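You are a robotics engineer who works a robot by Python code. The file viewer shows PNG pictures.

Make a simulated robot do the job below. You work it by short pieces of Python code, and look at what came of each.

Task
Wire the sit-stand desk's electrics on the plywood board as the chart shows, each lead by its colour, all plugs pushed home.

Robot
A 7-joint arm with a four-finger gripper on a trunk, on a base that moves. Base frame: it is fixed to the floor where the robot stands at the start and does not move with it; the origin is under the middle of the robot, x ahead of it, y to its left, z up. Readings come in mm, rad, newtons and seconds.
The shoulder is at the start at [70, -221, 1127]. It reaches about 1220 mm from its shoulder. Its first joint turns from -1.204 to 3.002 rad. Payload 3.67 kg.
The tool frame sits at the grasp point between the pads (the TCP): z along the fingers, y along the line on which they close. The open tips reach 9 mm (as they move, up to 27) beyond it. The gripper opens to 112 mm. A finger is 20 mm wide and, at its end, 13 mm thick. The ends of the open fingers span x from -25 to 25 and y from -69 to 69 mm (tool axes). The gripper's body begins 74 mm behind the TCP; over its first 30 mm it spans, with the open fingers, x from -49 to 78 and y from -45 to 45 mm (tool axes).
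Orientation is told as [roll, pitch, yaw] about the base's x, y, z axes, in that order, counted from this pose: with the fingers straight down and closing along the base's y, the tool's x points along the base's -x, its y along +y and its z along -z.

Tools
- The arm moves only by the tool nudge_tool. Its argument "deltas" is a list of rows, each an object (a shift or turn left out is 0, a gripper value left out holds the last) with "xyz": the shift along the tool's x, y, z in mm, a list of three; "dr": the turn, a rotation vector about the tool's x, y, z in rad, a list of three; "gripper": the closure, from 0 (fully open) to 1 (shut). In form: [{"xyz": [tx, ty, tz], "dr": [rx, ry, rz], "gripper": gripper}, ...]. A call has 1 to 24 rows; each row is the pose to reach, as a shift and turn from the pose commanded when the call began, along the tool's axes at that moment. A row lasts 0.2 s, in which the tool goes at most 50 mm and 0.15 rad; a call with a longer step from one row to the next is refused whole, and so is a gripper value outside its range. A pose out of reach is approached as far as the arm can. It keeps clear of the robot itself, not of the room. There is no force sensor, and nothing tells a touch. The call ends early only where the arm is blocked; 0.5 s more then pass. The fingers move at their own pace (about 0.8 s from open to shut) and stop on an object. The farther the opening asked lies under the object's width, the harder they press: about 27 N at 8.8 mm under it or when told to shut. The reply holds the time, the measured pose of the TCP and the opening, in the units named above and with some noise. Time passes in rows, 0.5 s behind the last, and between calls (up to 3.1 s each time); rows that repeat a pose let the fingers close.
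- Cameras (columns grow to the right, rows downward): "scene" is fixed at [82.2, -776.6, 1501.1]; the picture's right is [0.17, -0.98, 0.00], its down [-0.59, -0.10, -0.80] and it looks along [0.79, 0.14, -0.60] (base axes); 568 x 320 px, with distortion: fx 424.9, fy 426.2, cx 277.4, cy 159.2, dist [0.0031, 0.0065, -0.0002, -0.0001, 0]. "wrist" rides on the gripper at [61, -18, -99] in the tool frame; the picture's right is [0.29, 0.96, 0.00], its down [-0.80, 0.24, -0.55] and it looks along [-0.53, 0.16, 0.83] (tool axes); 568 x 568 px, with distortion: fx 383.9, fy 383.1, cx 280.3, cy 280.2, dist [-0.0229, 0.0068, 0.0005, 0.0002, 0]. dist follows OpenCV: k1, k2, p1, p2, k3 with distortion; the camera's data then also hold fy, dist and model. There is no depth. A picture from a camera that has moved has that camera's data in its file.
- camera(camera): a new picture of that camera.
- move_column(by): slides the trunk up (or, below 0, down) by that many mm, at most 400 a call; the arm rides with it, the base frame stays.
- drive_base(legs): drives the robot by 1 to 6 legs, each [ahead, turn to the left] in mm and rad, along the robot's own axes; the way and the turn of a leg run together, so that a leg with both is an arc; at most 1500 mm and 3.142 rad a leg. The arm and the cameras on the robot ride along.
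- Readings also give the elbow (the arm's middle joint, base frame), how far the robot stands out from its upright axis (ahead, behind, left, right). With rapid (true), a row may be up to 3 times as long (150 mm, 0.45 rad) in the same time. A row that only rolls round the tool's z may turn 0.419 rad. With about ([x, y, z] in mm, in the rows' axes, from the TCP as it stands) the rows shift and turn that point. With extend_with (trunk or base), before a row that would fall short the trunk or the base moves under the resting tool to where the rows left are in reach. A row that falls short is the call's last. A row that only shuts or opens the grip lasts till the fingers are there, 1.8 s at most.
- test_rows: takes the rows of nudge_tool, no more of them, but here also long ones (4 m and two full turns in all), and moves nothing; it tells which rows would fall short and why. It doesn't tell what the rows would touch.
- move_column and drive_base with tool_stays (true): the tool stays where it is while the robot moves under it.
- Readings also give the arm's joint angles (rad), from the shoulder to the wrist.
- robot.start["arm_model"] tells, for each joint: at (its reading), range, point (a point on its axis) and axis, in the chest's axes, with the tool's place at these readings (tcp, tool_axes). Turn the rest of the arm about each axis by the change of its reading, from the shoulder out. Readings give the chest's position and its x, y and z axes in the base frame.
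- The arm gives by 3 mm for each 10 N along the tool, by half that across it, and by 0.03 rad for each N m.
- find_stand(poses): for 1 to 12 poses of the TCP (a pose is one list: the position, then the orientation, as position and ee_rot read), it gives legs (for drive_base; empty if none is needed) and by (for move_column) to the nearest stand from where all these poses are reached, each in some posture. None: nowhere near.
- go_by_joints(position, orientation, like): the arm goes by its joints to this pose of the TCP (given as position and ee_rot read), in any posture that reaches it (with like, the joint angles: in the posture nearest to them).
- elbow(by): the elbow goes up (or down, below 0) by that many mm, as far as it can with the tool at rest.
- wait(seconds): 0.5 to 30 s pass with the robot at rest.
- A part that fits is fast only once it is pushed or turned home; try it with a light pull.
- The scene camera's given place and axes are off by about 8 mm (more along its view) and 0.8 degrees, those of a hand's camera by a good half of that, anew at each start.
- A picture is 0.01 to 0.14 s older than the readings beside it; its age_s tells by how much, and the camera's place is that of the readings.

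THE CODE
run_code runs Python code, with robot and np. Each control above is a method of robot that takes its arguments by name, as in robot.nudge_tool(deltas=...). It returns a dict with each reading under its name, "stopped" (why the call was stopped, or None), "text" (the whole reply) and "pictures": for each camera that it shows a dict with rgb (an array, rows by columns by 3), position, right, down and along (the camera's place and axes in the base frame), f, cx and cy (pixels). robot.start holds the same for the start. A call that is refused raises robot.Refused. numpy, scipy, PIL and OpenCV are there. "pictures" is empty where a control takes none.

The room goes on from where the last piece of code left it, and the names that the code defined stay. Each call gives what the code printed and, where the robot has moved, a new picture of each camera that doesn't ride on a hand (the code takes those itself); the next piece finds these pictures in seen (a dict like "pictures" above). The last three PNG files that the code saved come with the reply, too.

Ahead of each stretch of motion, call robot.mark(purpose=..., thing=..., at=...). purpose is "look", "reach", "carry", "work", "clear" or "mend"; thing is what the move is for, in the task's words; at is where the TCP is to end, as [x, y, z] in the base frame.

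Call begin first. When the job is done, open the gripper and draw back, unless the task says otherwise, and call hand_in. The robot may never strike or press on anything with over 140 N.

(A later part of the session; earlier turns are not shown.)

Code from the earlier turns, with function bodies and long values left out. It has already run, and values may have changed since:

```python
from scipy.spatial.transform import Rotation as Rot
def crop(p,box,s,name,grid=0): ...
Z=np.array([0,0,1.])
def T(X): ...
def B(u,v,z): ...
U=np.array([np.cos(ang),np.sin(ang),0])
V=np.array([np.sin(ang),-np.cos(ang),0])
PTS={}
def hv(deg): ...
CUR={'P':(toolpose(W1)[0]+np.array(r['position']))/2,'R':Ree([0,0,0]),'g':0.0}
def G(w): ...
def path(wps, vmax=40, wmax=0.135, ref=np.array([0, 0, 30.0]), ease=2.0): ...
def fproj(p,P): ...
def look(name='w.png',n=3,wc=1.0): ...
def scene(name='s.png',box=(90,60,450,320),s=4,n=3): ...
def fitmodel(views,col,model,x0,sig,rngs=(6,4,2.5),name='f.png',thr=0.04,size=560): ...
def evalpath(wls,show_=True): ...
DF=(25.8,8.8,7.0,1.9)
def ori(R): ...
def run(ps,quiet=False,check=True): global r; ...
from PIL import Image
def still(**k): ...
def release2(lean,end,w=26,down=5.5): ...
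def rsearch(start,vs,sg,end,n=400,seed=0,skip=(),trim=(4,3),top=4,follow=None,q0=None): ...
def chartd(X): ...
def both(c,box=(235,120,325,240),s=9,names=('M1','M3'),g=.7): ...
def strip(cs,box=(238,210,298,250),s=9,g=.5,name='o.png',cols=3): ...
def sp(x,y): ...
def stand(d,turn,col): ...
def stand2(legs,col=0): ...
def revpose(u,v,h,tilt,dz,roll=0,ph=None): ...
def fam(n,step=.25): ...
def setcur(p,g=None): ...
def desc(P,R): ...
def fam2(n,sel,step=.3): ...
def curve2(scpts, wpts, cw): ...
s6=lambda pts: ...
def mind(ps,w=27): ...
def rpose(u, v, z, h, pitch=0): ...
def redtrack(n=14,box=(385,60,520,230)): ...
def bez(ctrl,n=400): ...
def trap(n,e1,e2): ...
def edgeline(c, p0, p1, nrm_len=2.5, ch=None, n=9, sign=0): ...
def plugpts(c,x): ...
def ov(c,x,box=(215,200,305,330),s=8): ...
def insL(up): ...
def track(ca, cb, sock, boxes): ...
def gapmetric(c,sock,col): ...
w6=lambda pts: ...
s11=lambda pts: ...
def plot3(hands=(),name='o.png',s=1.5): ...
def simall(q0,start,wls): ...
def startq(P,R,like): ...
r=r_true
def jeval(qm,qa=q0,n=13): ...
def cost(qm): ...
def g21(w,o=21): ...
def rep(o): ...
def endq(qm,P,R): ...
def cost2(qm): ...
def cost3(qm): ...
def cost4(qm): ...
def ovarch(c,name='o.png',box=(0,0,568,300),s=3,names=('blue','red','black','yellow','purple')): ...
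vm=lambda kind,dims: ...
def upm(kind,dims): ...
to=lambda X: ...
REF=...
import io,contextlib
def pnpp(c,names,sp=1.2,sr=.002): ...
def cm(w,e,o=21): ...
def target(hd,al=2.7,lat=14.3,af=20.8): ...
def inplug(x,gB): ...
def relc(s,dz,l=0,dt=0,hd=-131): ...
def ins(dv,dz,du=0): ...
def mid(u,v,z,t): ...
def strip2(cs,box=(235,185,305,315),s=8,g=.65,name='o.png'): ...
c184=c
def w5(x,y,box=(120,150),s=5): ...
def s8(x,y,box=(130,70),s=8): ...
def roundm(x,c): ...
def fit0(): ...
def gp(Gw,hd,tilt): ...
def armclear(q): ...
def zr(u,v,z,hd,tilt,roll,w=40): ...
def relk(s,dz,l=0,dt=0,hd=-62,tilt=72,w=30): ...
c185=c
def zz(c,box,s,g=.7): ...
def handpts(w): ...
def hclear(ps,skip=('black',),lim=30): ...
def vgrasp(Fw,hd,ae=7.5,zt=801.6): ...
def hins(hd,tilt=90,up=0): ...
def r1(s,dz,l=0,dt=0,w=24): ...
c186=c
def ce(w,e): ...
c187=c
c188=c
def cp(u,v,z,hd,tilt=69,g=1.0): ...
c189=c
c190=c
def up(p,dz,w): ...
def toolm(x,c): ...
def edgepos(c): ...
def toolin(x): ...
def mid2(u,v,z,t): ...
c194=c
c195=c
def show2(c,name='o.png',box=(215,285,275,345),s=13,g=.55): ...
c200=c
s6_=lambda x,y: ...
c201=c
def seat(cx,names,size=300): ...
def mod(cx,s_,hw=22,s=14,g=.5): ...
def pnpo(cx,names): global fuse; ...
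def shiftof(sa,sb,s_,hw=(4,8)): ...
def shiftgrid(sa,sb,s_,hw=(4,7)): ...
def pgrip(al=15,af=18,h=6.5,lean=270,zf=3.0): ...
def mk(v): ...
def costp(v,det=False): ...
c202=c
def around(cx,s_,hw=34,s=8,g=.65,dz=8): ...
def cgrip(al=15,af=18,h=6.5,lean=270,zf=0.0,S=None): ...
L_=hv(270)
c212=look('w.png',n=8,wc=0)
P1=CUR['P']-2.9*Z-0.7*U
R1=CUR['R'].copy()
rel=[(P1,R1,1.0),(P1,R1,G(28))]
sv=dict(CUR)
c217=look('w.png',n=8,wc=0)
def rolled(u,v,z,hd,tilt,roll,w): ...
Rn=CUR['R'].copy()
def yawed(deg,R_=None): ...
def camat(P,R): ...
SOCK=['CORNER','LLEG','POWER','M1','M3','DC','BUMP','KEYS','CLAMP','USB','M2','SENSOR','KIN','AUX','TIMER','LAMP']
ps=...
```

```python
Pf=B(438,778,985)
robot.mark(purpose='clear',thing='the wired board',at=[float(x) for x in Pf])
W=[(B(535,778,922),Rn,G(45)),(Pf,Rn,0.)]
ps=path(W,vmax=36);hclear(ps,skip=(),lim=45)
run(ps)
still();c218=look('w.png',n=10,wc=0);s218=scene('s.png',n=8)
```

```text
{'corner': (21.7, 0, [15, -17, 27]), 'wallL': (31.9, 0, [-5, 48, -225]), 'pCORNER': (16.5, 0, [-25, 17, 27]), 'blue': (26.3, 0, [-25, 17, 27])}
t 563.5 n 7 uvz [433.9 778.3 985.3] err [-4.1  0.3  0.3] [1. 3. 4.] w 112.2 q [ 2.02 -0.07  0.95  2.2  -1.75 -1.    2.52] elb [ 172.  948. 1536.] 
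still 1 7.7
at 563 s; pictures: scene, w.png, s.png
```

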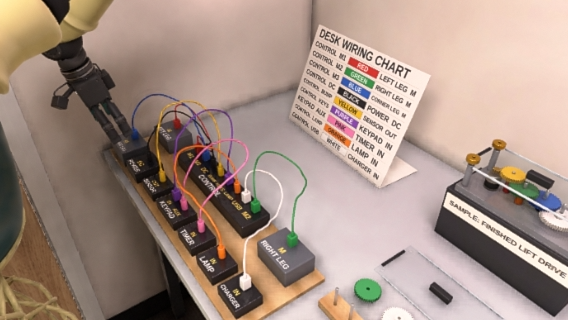

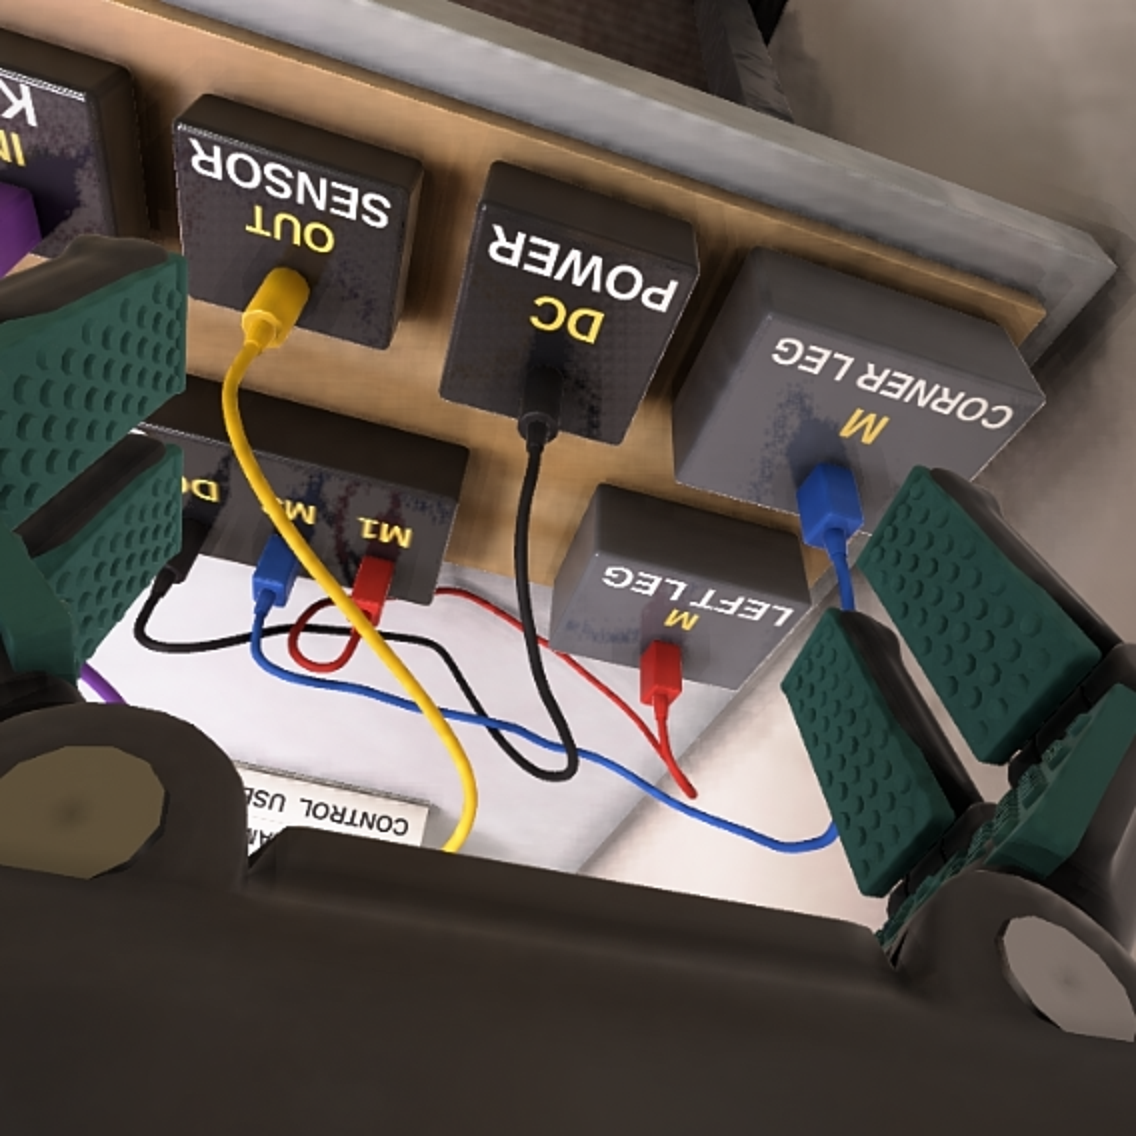

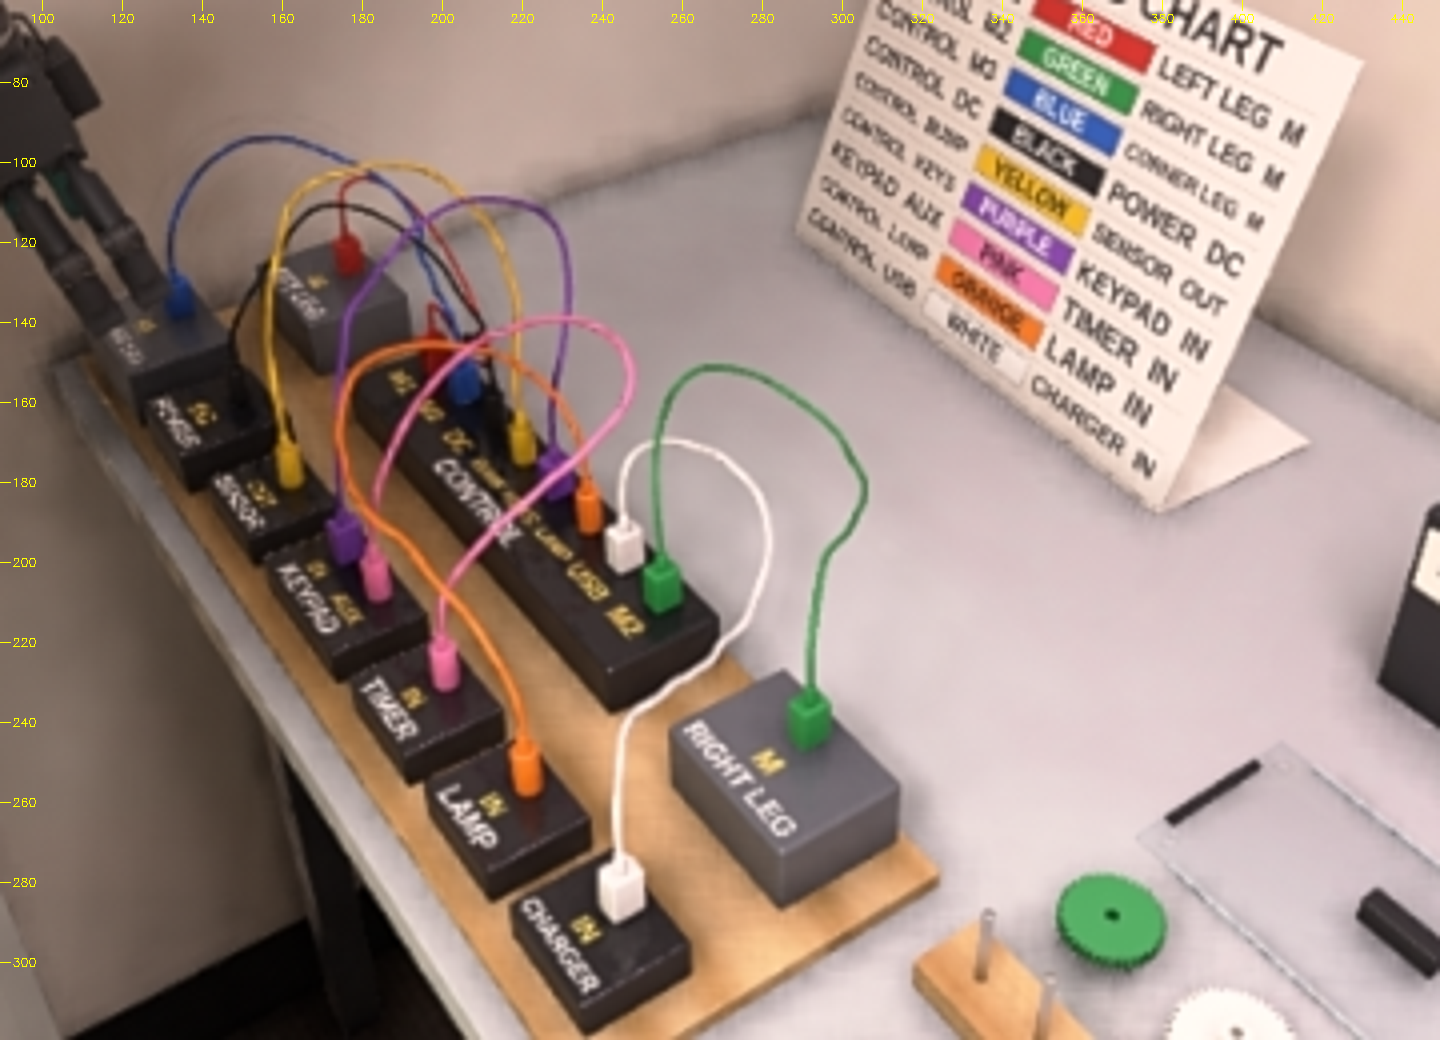

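```python
nm=['CORNER','LLEG','POWER','M1','M3','SENSOR']
ims=[around(c218,n,hw=26,s=10,dz=8,g=.6 if n!='POWER' else .45) for n in nm]
Image.fromarray(np.vstack([np.hstack(ims[:3]),np.hstack(ims[3:])])).save('a.png')
cp=pnpp(c218,['CORNER','LLEG','M1','M3','SENSOR'])
seat(cp,['CORNER','LLEG','M1','M3','SENSOR'])
ALL=['CORNER','LLEG','POWER','M1','M3','DC','BUMP','KEYS','CLAMP','USB','M2','SENSOR','KIN','AUX','TIMER','LAMP','CHARGER','RLEG']
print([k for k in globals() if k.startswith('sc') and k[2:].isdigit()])
for ref in ['sc171','sc201']:
    print(ref,{n:shiftgrid(globals()[ref],s218,n) for n in ALL})
```

```text
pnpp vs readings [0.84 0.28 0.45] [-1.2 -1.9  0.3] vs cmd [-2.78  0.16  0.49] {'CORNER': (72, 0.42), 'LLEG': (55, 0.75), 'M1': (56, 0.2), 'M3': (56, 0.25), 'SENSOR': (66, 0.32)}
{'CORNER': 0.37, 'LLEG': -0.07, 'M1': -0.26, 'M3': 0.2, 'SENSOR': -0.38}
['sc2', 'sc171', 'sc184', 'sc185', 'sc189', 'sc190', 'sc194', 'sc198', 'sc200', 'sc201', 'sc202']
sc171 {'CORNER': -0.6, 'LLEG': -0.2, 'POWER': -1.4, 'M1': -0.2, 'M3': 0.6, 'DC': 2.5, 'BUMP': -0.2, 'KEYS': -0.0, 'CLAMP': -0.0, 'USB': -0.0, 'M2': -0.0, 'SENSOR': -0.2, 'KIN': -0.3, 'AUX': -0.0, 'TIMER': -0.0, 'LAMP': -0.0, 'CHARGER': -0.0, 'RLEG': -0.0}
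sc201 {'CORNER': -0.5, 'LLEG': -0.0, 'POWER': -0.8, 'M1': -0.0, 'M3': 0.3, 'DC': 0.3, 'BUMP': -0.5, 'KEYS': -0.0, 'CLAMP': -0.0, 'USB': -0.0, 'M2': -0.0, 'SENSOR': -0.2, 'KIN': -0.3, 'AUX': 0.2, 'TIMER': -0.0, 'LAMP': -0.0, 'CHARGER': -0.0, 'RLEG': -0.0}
at 563 s; pictures: a.png, f.png
```

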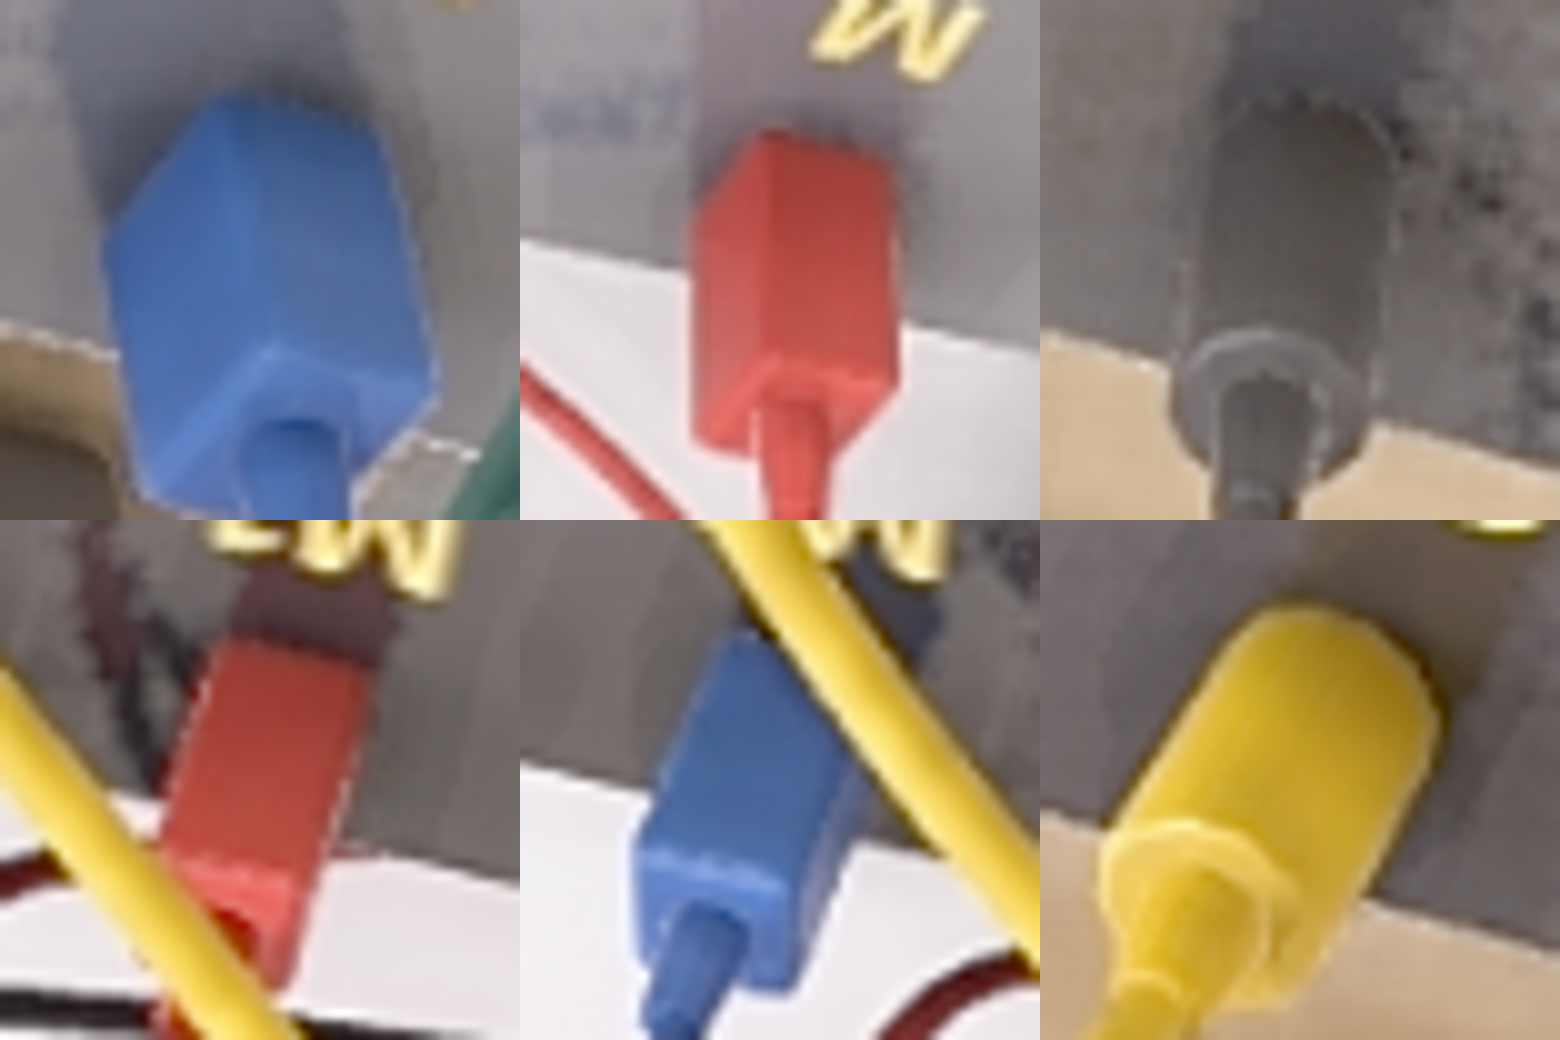

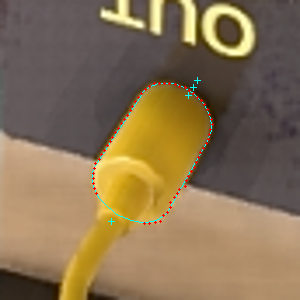

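```python
def tiltm(kind,dims):
    def m(x,c):
        n=hv(x[3]);d=-Z-np.radians(x[4])*U-np.radians(x[5])*V;d=d/np.linalg.norm(d);n=n-d*(n@d);n/=np.linalg.norm(n)
        return B(*x[:3]),np.array([d,np.cross(n,d),n]).T,kind,dims
    return m
def lean(cs,s_,name=None):
    col,kind,dims=REF[s_];p=T(PTS[s_])
    with contextlib.redirect_stdout(io.StringIO()):
        x=fitmodel([(c,c['w']) for c in cs],col,tiltm(kind,dims),[p[0],p[1],p[2],.3,0,0],[2,2,.5,1,5,5],name=name,size=400)
    return np.r_[x[:3]-p,x[3:]].round(2)
for cn,s_ in [('c212','CORNER'),('c217','CORNER'),('c218','CORNER'),('c212','LLEG'),('c217','LLEG'),('c218','LLEG'),('c218','M1'),('c218','M3'),('c218','SENSOR'),('c211','SENSOR'),('c211','CORNER')]:
    try: print(cn,s_,lean([globals()[cn]],s_))
    except Exception as e: print(cn,s_,e)
names=sorted([k for k in globals() if k[0]=='c' and k[1:].isdigit() and int(k[1:])>=172 and isinstance(globals()[k],dict) and 'rgb' in globals()[k]],key=lambda k:int(k[1:]))
for k in names:
    c=globals()[k]
    vis=[n for n in ALL if (lambda q:20<q[0]<548 and 20<q[1]<400)(fproj(c,PTS[n]+12*Z)) and (PTS[n]-np.array(c['position']))@np.array(c['along'])>0]
    print(k,T(c['Pt']).round(),c.get('w'),vis)
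```

```text
c212 CORNER [-0.37 -0.57  0.66 -0.12 -1.08  3.38]
c217 CORNER [ 0.37 -0.47  0.42 -0.   -0.37  3.18]
c218 CORNER [-0.48 -0.33 -0.18 -0.28 -1.4   2.  ]
c212 LLEG [0.  0.  0.  0.3 0.  0. ]
c217 LLEG [0.  0.  0.  0.3 0.  0. ]
c218 LLEG [-0.07 -1.19 -0.11  0.75 -0.67 -1.05]
c218 M1 [-0.51 -1.14 -0.13  0.35 -0.48 -2.24]
c218 M3 [-0.55 -1.34 -0.08  0.03 -0.07  0.33]
c218 SENSOR [-0.37 -1.3   0.04  0.34  0.08  0.14]
c211 SENSOR [ 0.33 -0.36 -1.    0.3  -1.23  1.32]
c211 CORNER [-0.21  0.29  0.26 -0.22 -1.11  2.75]
c172 [ 354. 1036. 1154.] 112.1 ['LLEG']
c173 [ 377. 1059.  929.] 20.4 ['POWER', 'M1', 'M3', 'DC', 'BUMP', 'KEYS', 'CLAMP', 'SENSOR', 'KIN', 'AUX']
c174 [ 360. 1004.  902.] 20.4 ['POWER', 'M1', 'M3', 'DC', 'BUMP', 'KEYS', 'CLAMP', 'SENSOR', 'KIN', 'AUX']
c175 [360. 990. 890.] 23.4 ['POWER', 'M1', 'M3', 'DC', 'BUMP', 'KEYS', 'CLAMP', 'USB', 'SENSOR', 'KIN', 'AUX']
c176 [353. 984. 885.] 23.4 ['M1', 'M3', 'DC', 'BUMP', 'KEYS', 'CLAMP', 'USB', 'SENSOR', 'KIN', 'AUX']
c177 [350. 983. 884.] 14.1 ['M1', 'M3', 'DC', 'BUMP', 'KEYS', 'CLAMP', 'USB', 'SENSOR', 'KIN', 'AUX']
c178 [ 358. 1079.  933.] 14.1 ['POWER', 'M1', 'M3', 'DC', 'BUMP', 'KEYS', 'CLAMP', 'USB', 'SENSOR', 'KIN', 'AUX', 'TIMER', 'LAMP']
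c179 [358. 998. 905.] 14.1 ['POWER', 'M1', 'M3', 'DC', 'BUMP', 'KEYS', 'SENSOR', 'KIN', 'AUX', 'TIMER']
c180 [358. 996. 899.] 14.1 ['POWER', 'M1', 'M3', 'DC', 'BUMP', 'KEYS', 'SENSOR', 'KIN', 'AUX']
c181 [359. 996. 895.] 14.1 ['POWER', 'M1', 'M3', 'DC', 'BUMP', 'KEYS', 'SENSOR', 'KIN', 'AUX']
c182 [360. 996. 887.] 14.1 ['POWER', 'M1', 'M3', 'DC', 'BUMP', 'KEYS', 'SENSOR', 'KIN', 'AUX']
c183 [360. 996. 886.] 14.1 ['POWER', 'M1', 'M3', 'DC', 'BUMP', 'KEYS', 'SENSOR', 'KIN', 'AUX']
c184 [ 350. 1110.  947.] 39.7 ['POWER', 'M1', 'M3', 'DC', 'BUMP', 'KEYS', 'CLAMP', 'USB', 'M2', 'SENSOR', 'KIN', 'AUX', 'TIMER']
c185 [ 349. 1138.  950.] 39.7 ['CORNER', 'POWER', 'M1', 'M3', 'DC', 'BUMP', 'KEYS', 'CLAMP', 'USB', 'M2', 'SENSOR', 'KIN', 'AUX', 'TIMER', 'LAMP']
c186 [ 353. 1061.  854.] 24.8 ['M1', 'M3', 'DC', 'BUMP', 'SENSOR']
c187 [ 343. 1034.  838.] 24.8 ['M1', 'M3', 'DC', 'BUMP', 'SENSOR']
c188 [ 329. 1037.  836.] 12.4 ['M3', 'DC', 'BUMP', 'SENSOR']
c189 [ 311. 1099.  838.] 6.8 ['BUMP', 'KEYS', 'CLAMP']
c190 [ 303. 1105.  880.] 36.1 ['BUMP', 'KEYS', 'CLAMP', 'USB']
c191 [ 300. 1094.  847.] 26.2 []
c192 [ 300. 1091.  829.] 22.2 []
c193 [ 300. 1092.  831.] 14.4 []
c194 [ 311. 1035.  904.] 14.4 ['CORNER', 'POWER', 'M1', 'M3', 'DC', 'BUMP', 'KEYS', 'SENSOR', 'KIN', 'AUX']
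c195 [317. 993. 896.] 14.4 ['CORNER', 'POWER', 'M1', 'M3', 'DC', 'BUMP', 'KEYS', 'SENSOR', 'KIN', 'AUX']
c196 [316. 991. 887.] 14.4 ['CORNER', 'POWER', 'M1', 'M3', 'DC', 'BUMP', 'KEYS', 'SENSOR', 'KIN', 'AUX']
c197 [316. 991. 880.] 14.4 ['CORNER', 'POWER', 'M1', 'M3', 'DC', 'BUMP', 'KEYS', 'SENSOR', 'KIN', 'AUX']
c198 [316. 991. 880.] 14.4 ['CORNER', 'POWER', 'M1', 'M3', 'DC', 'BUMP', 'KEYS', 'SENSOR', 'KIN', 'AUX']
c199 [316. 991. 880.] 14.4 ['CORNER', 'POWER', 'M1', 'M3', 'DC', 'BUMP', 'KEYS', 'SENSOR', 'KIN', 'AUX']
c200 [ 311. 1030.  878.] 20.8 ['CORNER', 'POWER', 'M1', 'M3', 'DC', 'BUMP', 'KEYS', 'SENSOR', 'KIN', 'AUX']
c201 [ 298. 1110.  968.] 111.4 ['CORNER', 'LLEG', 'POWER', 'M1', 'M3', 'DC', 'BUMP', 'KEYS', 'CLAMP', 'USB', 'SENSOR', 'KIN', 'AUX']
c202 [443. 802. 897.] 25.7 ['CORNER', 'POWER', 'M1', 'M3', 'DC', 'SENSOR']
c203 [445. 823. 886.] 23.1 ['CORNER', 'POWER', 'M1', 'M3', 'SENSOR']
c204 [444. 824. 886.] 13.9 ['CORNER', 'POWER', 'M1', 'M3', 'SENSOR']
c205 [444. 823. 883.] 13.9 ['CORNER', 'POWER', 'M1', 'M3', 'SENSOR']
c206 [444. 823. 883.] 13.9 ['CORNER', 'POWER', 'M1', 'M3', 'SENSOR']
c210 [444. 823. 883.] 13.9 ['CORNER', 'POWER', 'M1', 'M3', 'SENSOR']
c211 [444. 822. 881.] 23.7 ['CORNER', 'POWER', 'M1', 'M3', 'SENSOR']
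c212 [549. 798. 902.] 29.0 ['CORNER', 'LLEG']
c213 [548. 828. 894.] 23.4 ['CORNER', 'LLEG']
c214 [549. 828. 896.] 14.6 ['CORNER', 'LLEG']
c215 [549. 827. 894.] 14.0 ['CORNER', 'LLEG']
c216 [549. 826. 894.] 14.0 ['CORNER', 'LLEG']
c217 [548. 799. 902.] 29.9 ['CORNER', 'LLEG', 'POWER']
c218 [434. 778. 985.] 112.2 ['CORNER', 'LLEG', 'POWER', 'M1', 'M3', 'DC', 'BUMP', 'SENSOR']
at 563 s; pictures: none, as the robot has not moved
```

```python
def row(c,ns,hw=34,s=6):
    return np.hstack([around(c,n,hw=hw,s=s,dz=8,g=.45 if REF.get(n,('x',))[0]=='black' else .6) for n in ns])
Image.fromarray(np.vstack([row(c200,['M1','M3','DC','BUMP']),row(c200,['KEYS','SENSOR','KIN','AUX']),row(c202,['M1','M3','DC','SENSOR'])])).save('a.png')
crop(c200,(0,0,568,568),2,'b.png');crop(c201,(0,0,568,568),2,'c.png')
```

```text
at 563 s; pictures: a.png, b.png, c.png
```

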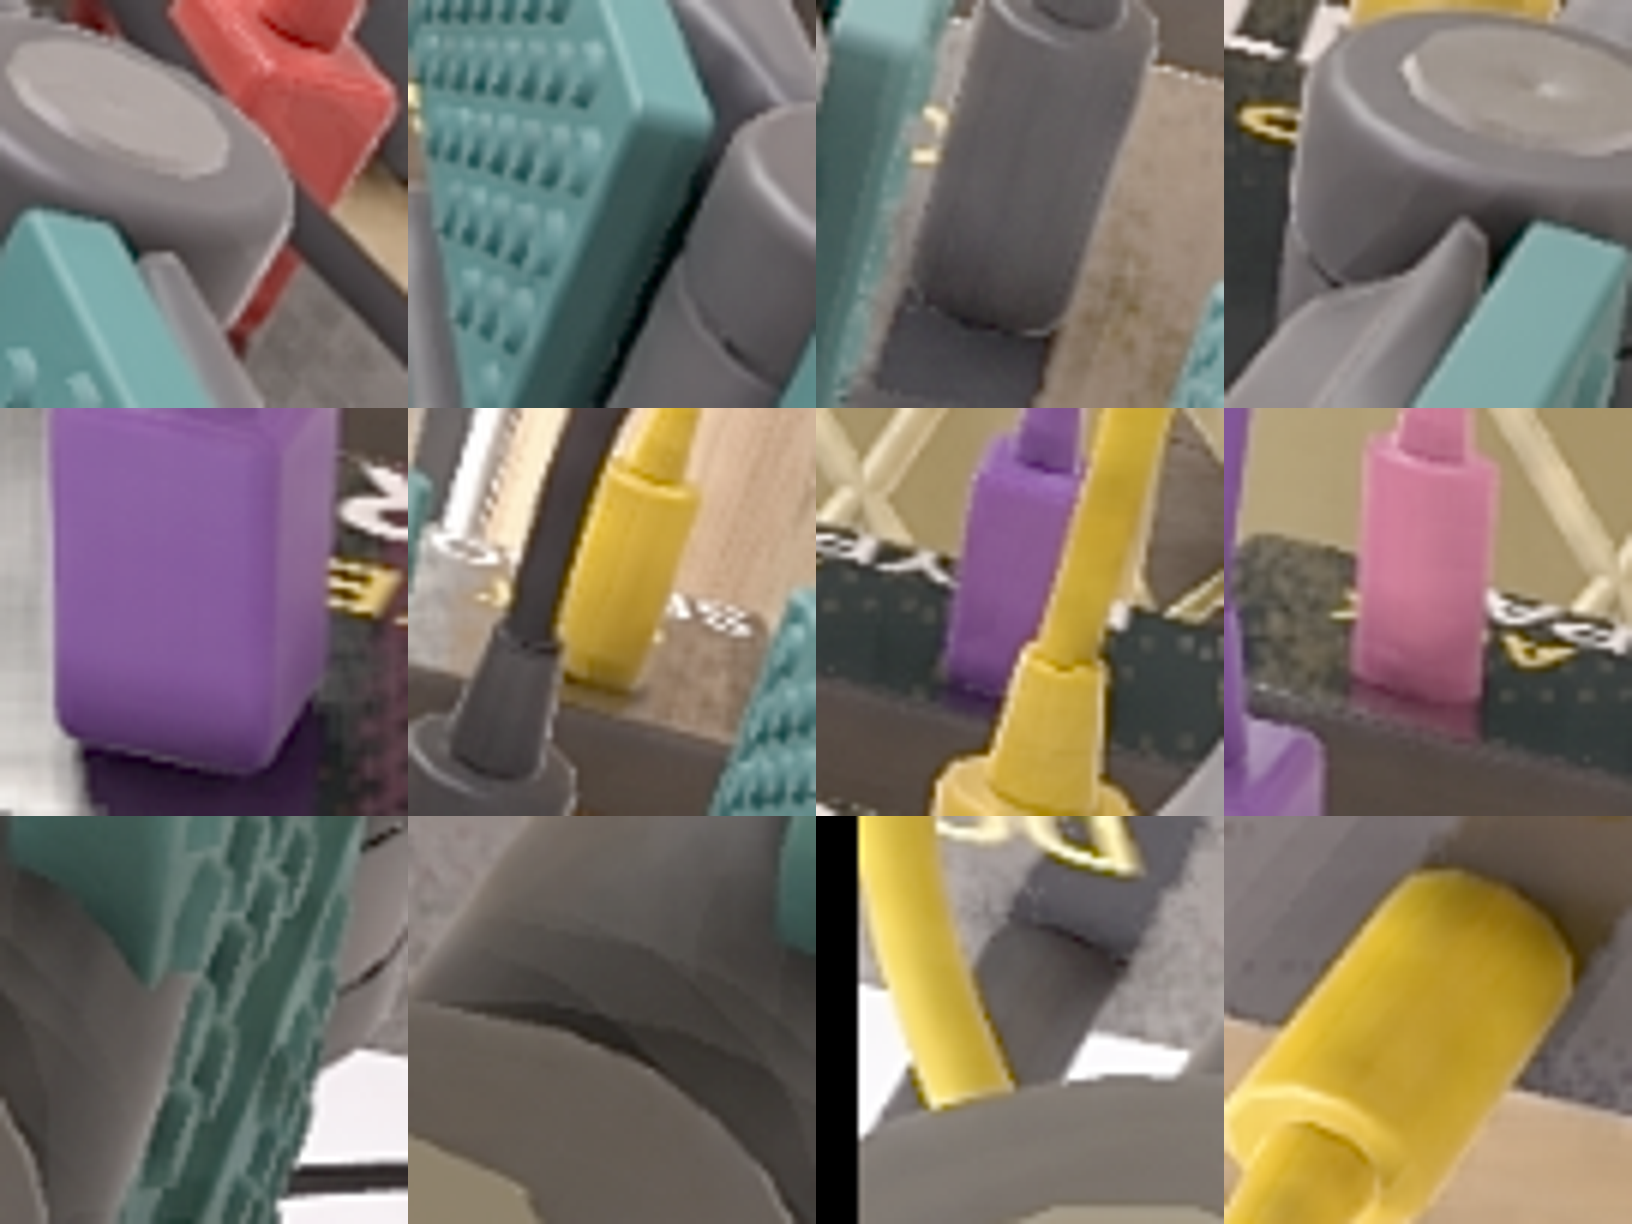

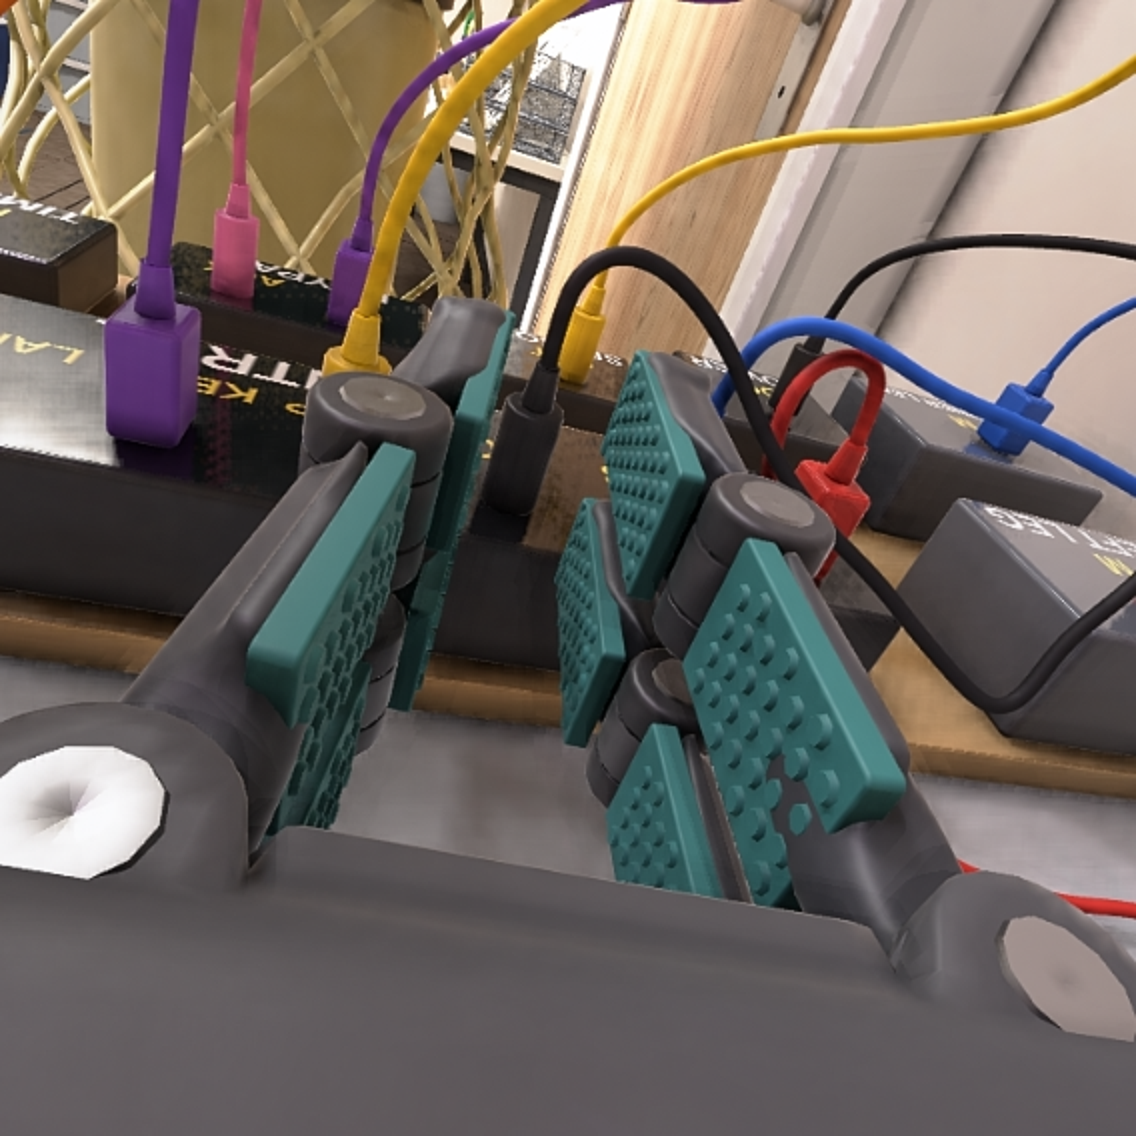

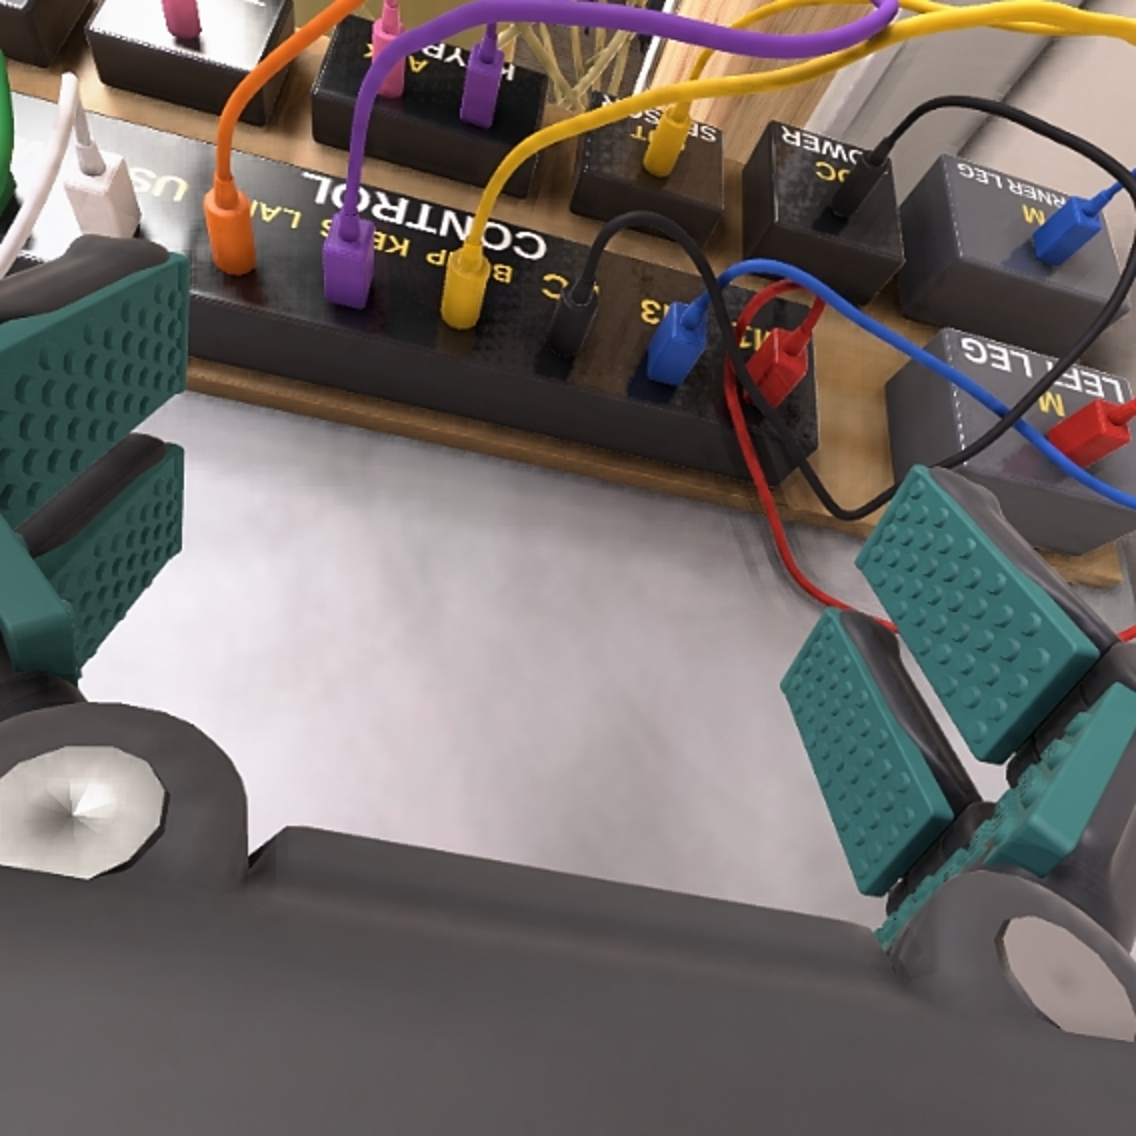

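```python
Image.fromarray(np.vstack([row(c201,['M1','M3','BUMP','CORNER'],hw=22,s=9),row(c185,['M1','M3','BUMP','CORNER'],hw=22,s=9),row(c184,['M1','M3','BUMP','KEYS'],hw=22,s=9)])).save('a.png')
Image.fromarray(np.vstack([np.hstack([around(c,'M3',hw=40,s=5,dz=6,g=.6) for c in (c186,c187,c188,c194)]),np.hstack([around(c,'BUMP',hw=40,s=5,dz=6,g=.6) for c in (c186,c187,c189,c190)]),np.hstack([around(c,'M1',hw=40,s=5,dz=6,g=.6) for c in (c186,c187,c194,c195)])])).save('b.png')
```

```text
at 563 s; pictures: a.png, b.png
```

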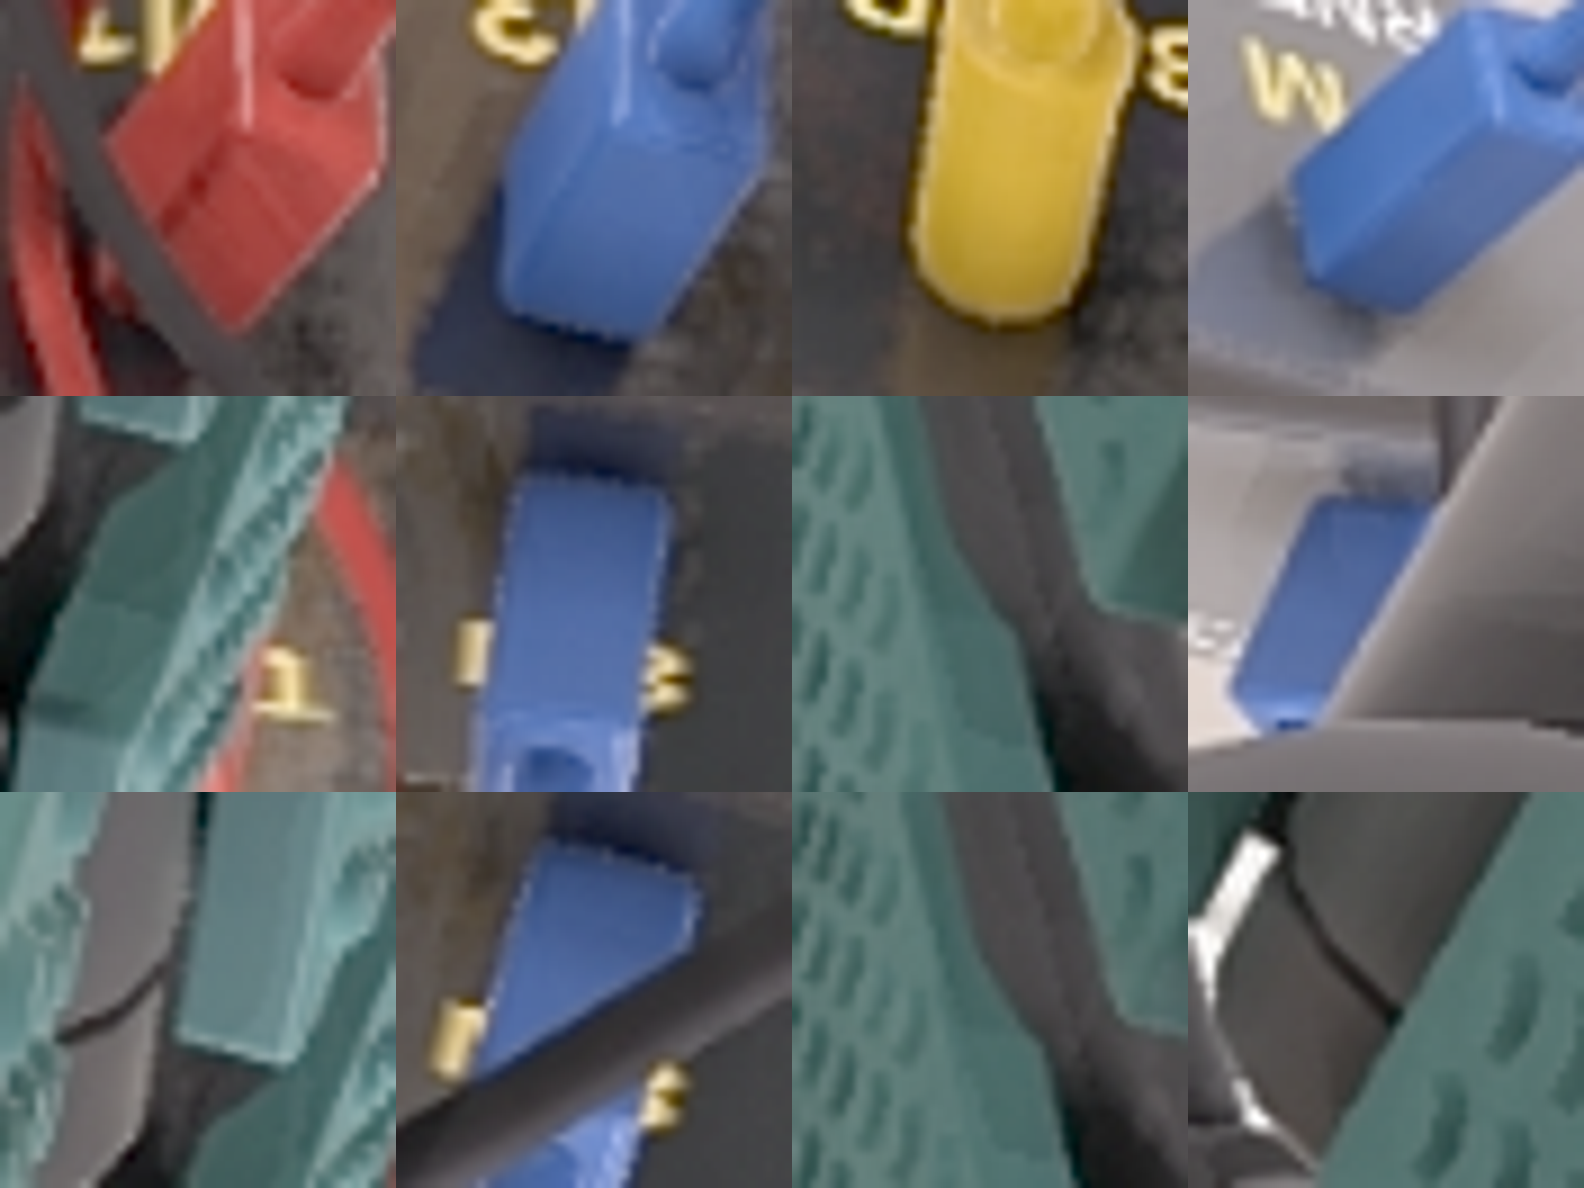

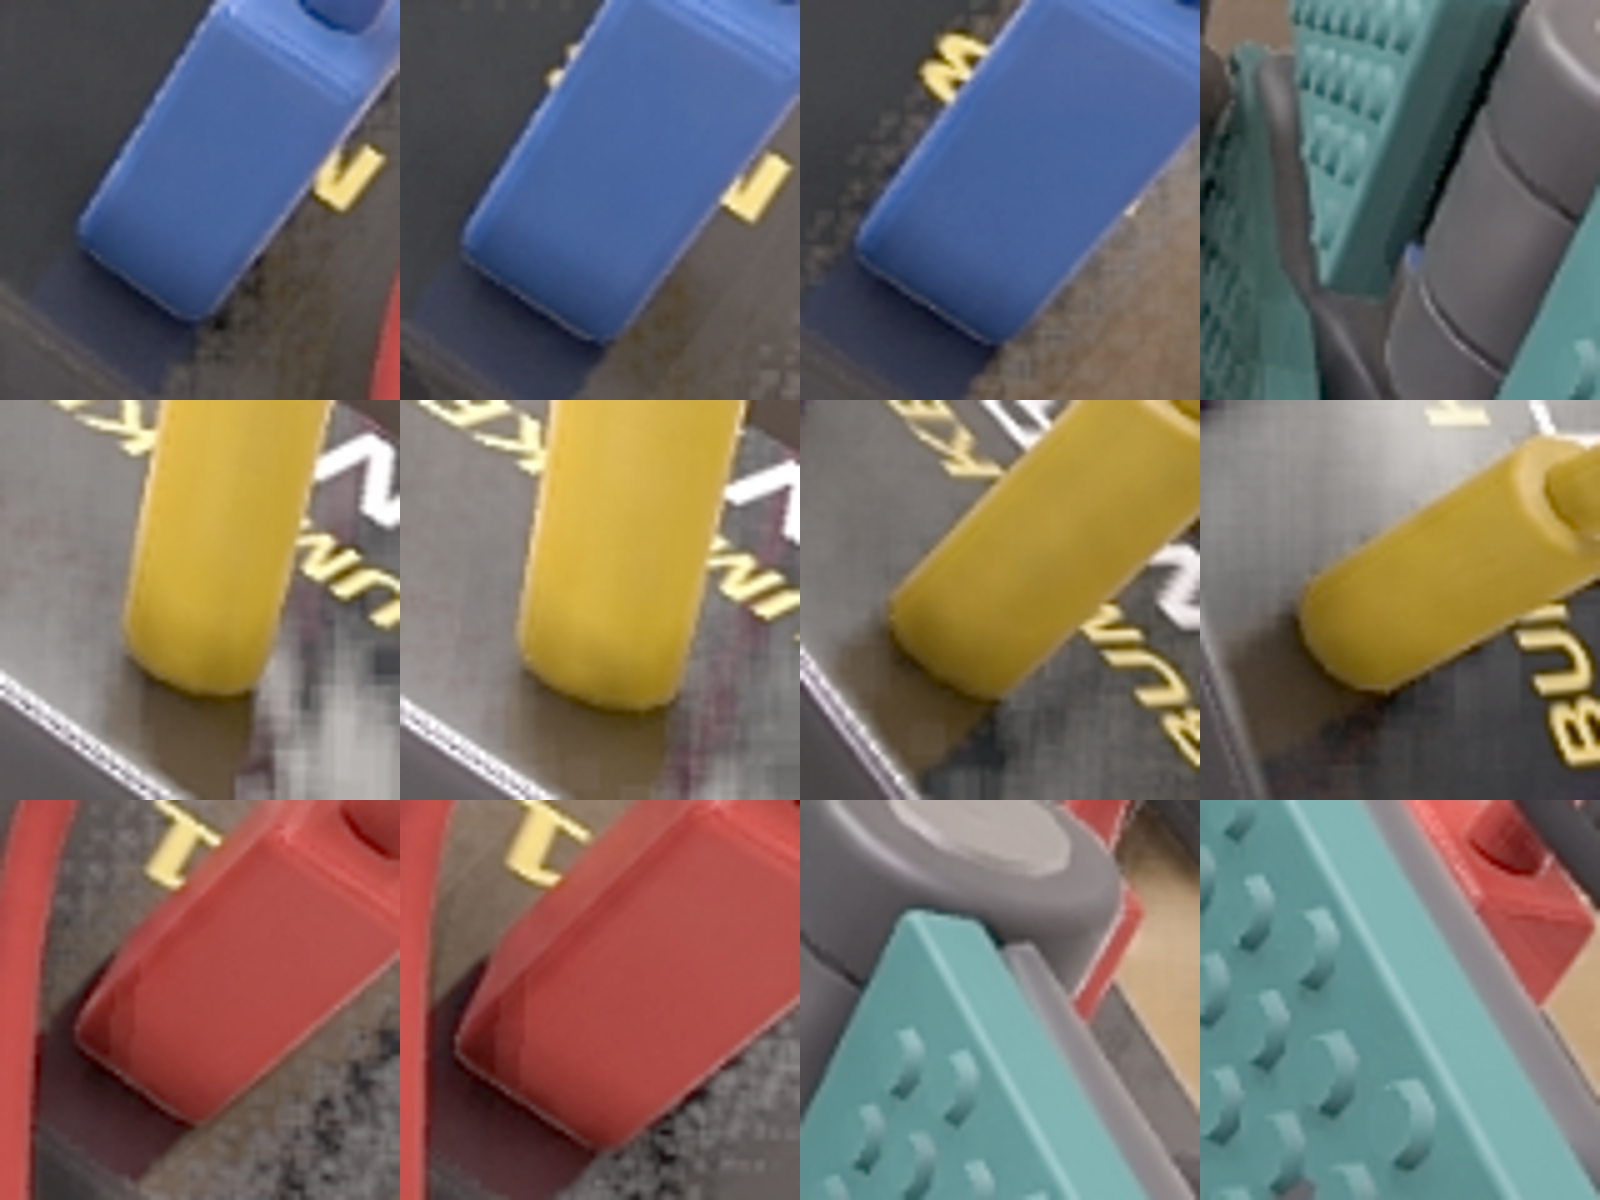

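```python
a0=robot.start['pictures']['scene']['rgb'];a1=robot.camera(camera='scene')['pictures']['scene']['rgb']
up=lambda a:np.array(Image.fromarray(a.astype('uint8')).resize((568*3,320*3),Image.BICUBIC))
Image.fromarray(up(a0)).save('a.png');Image.fromarray(up(a1)).save('b.png')
print(r['gripper_width'],T(r['position']).round())
```

```text
112.2 [434. 778. 985.]
at 563 s; pictures: a.png, b.png
```

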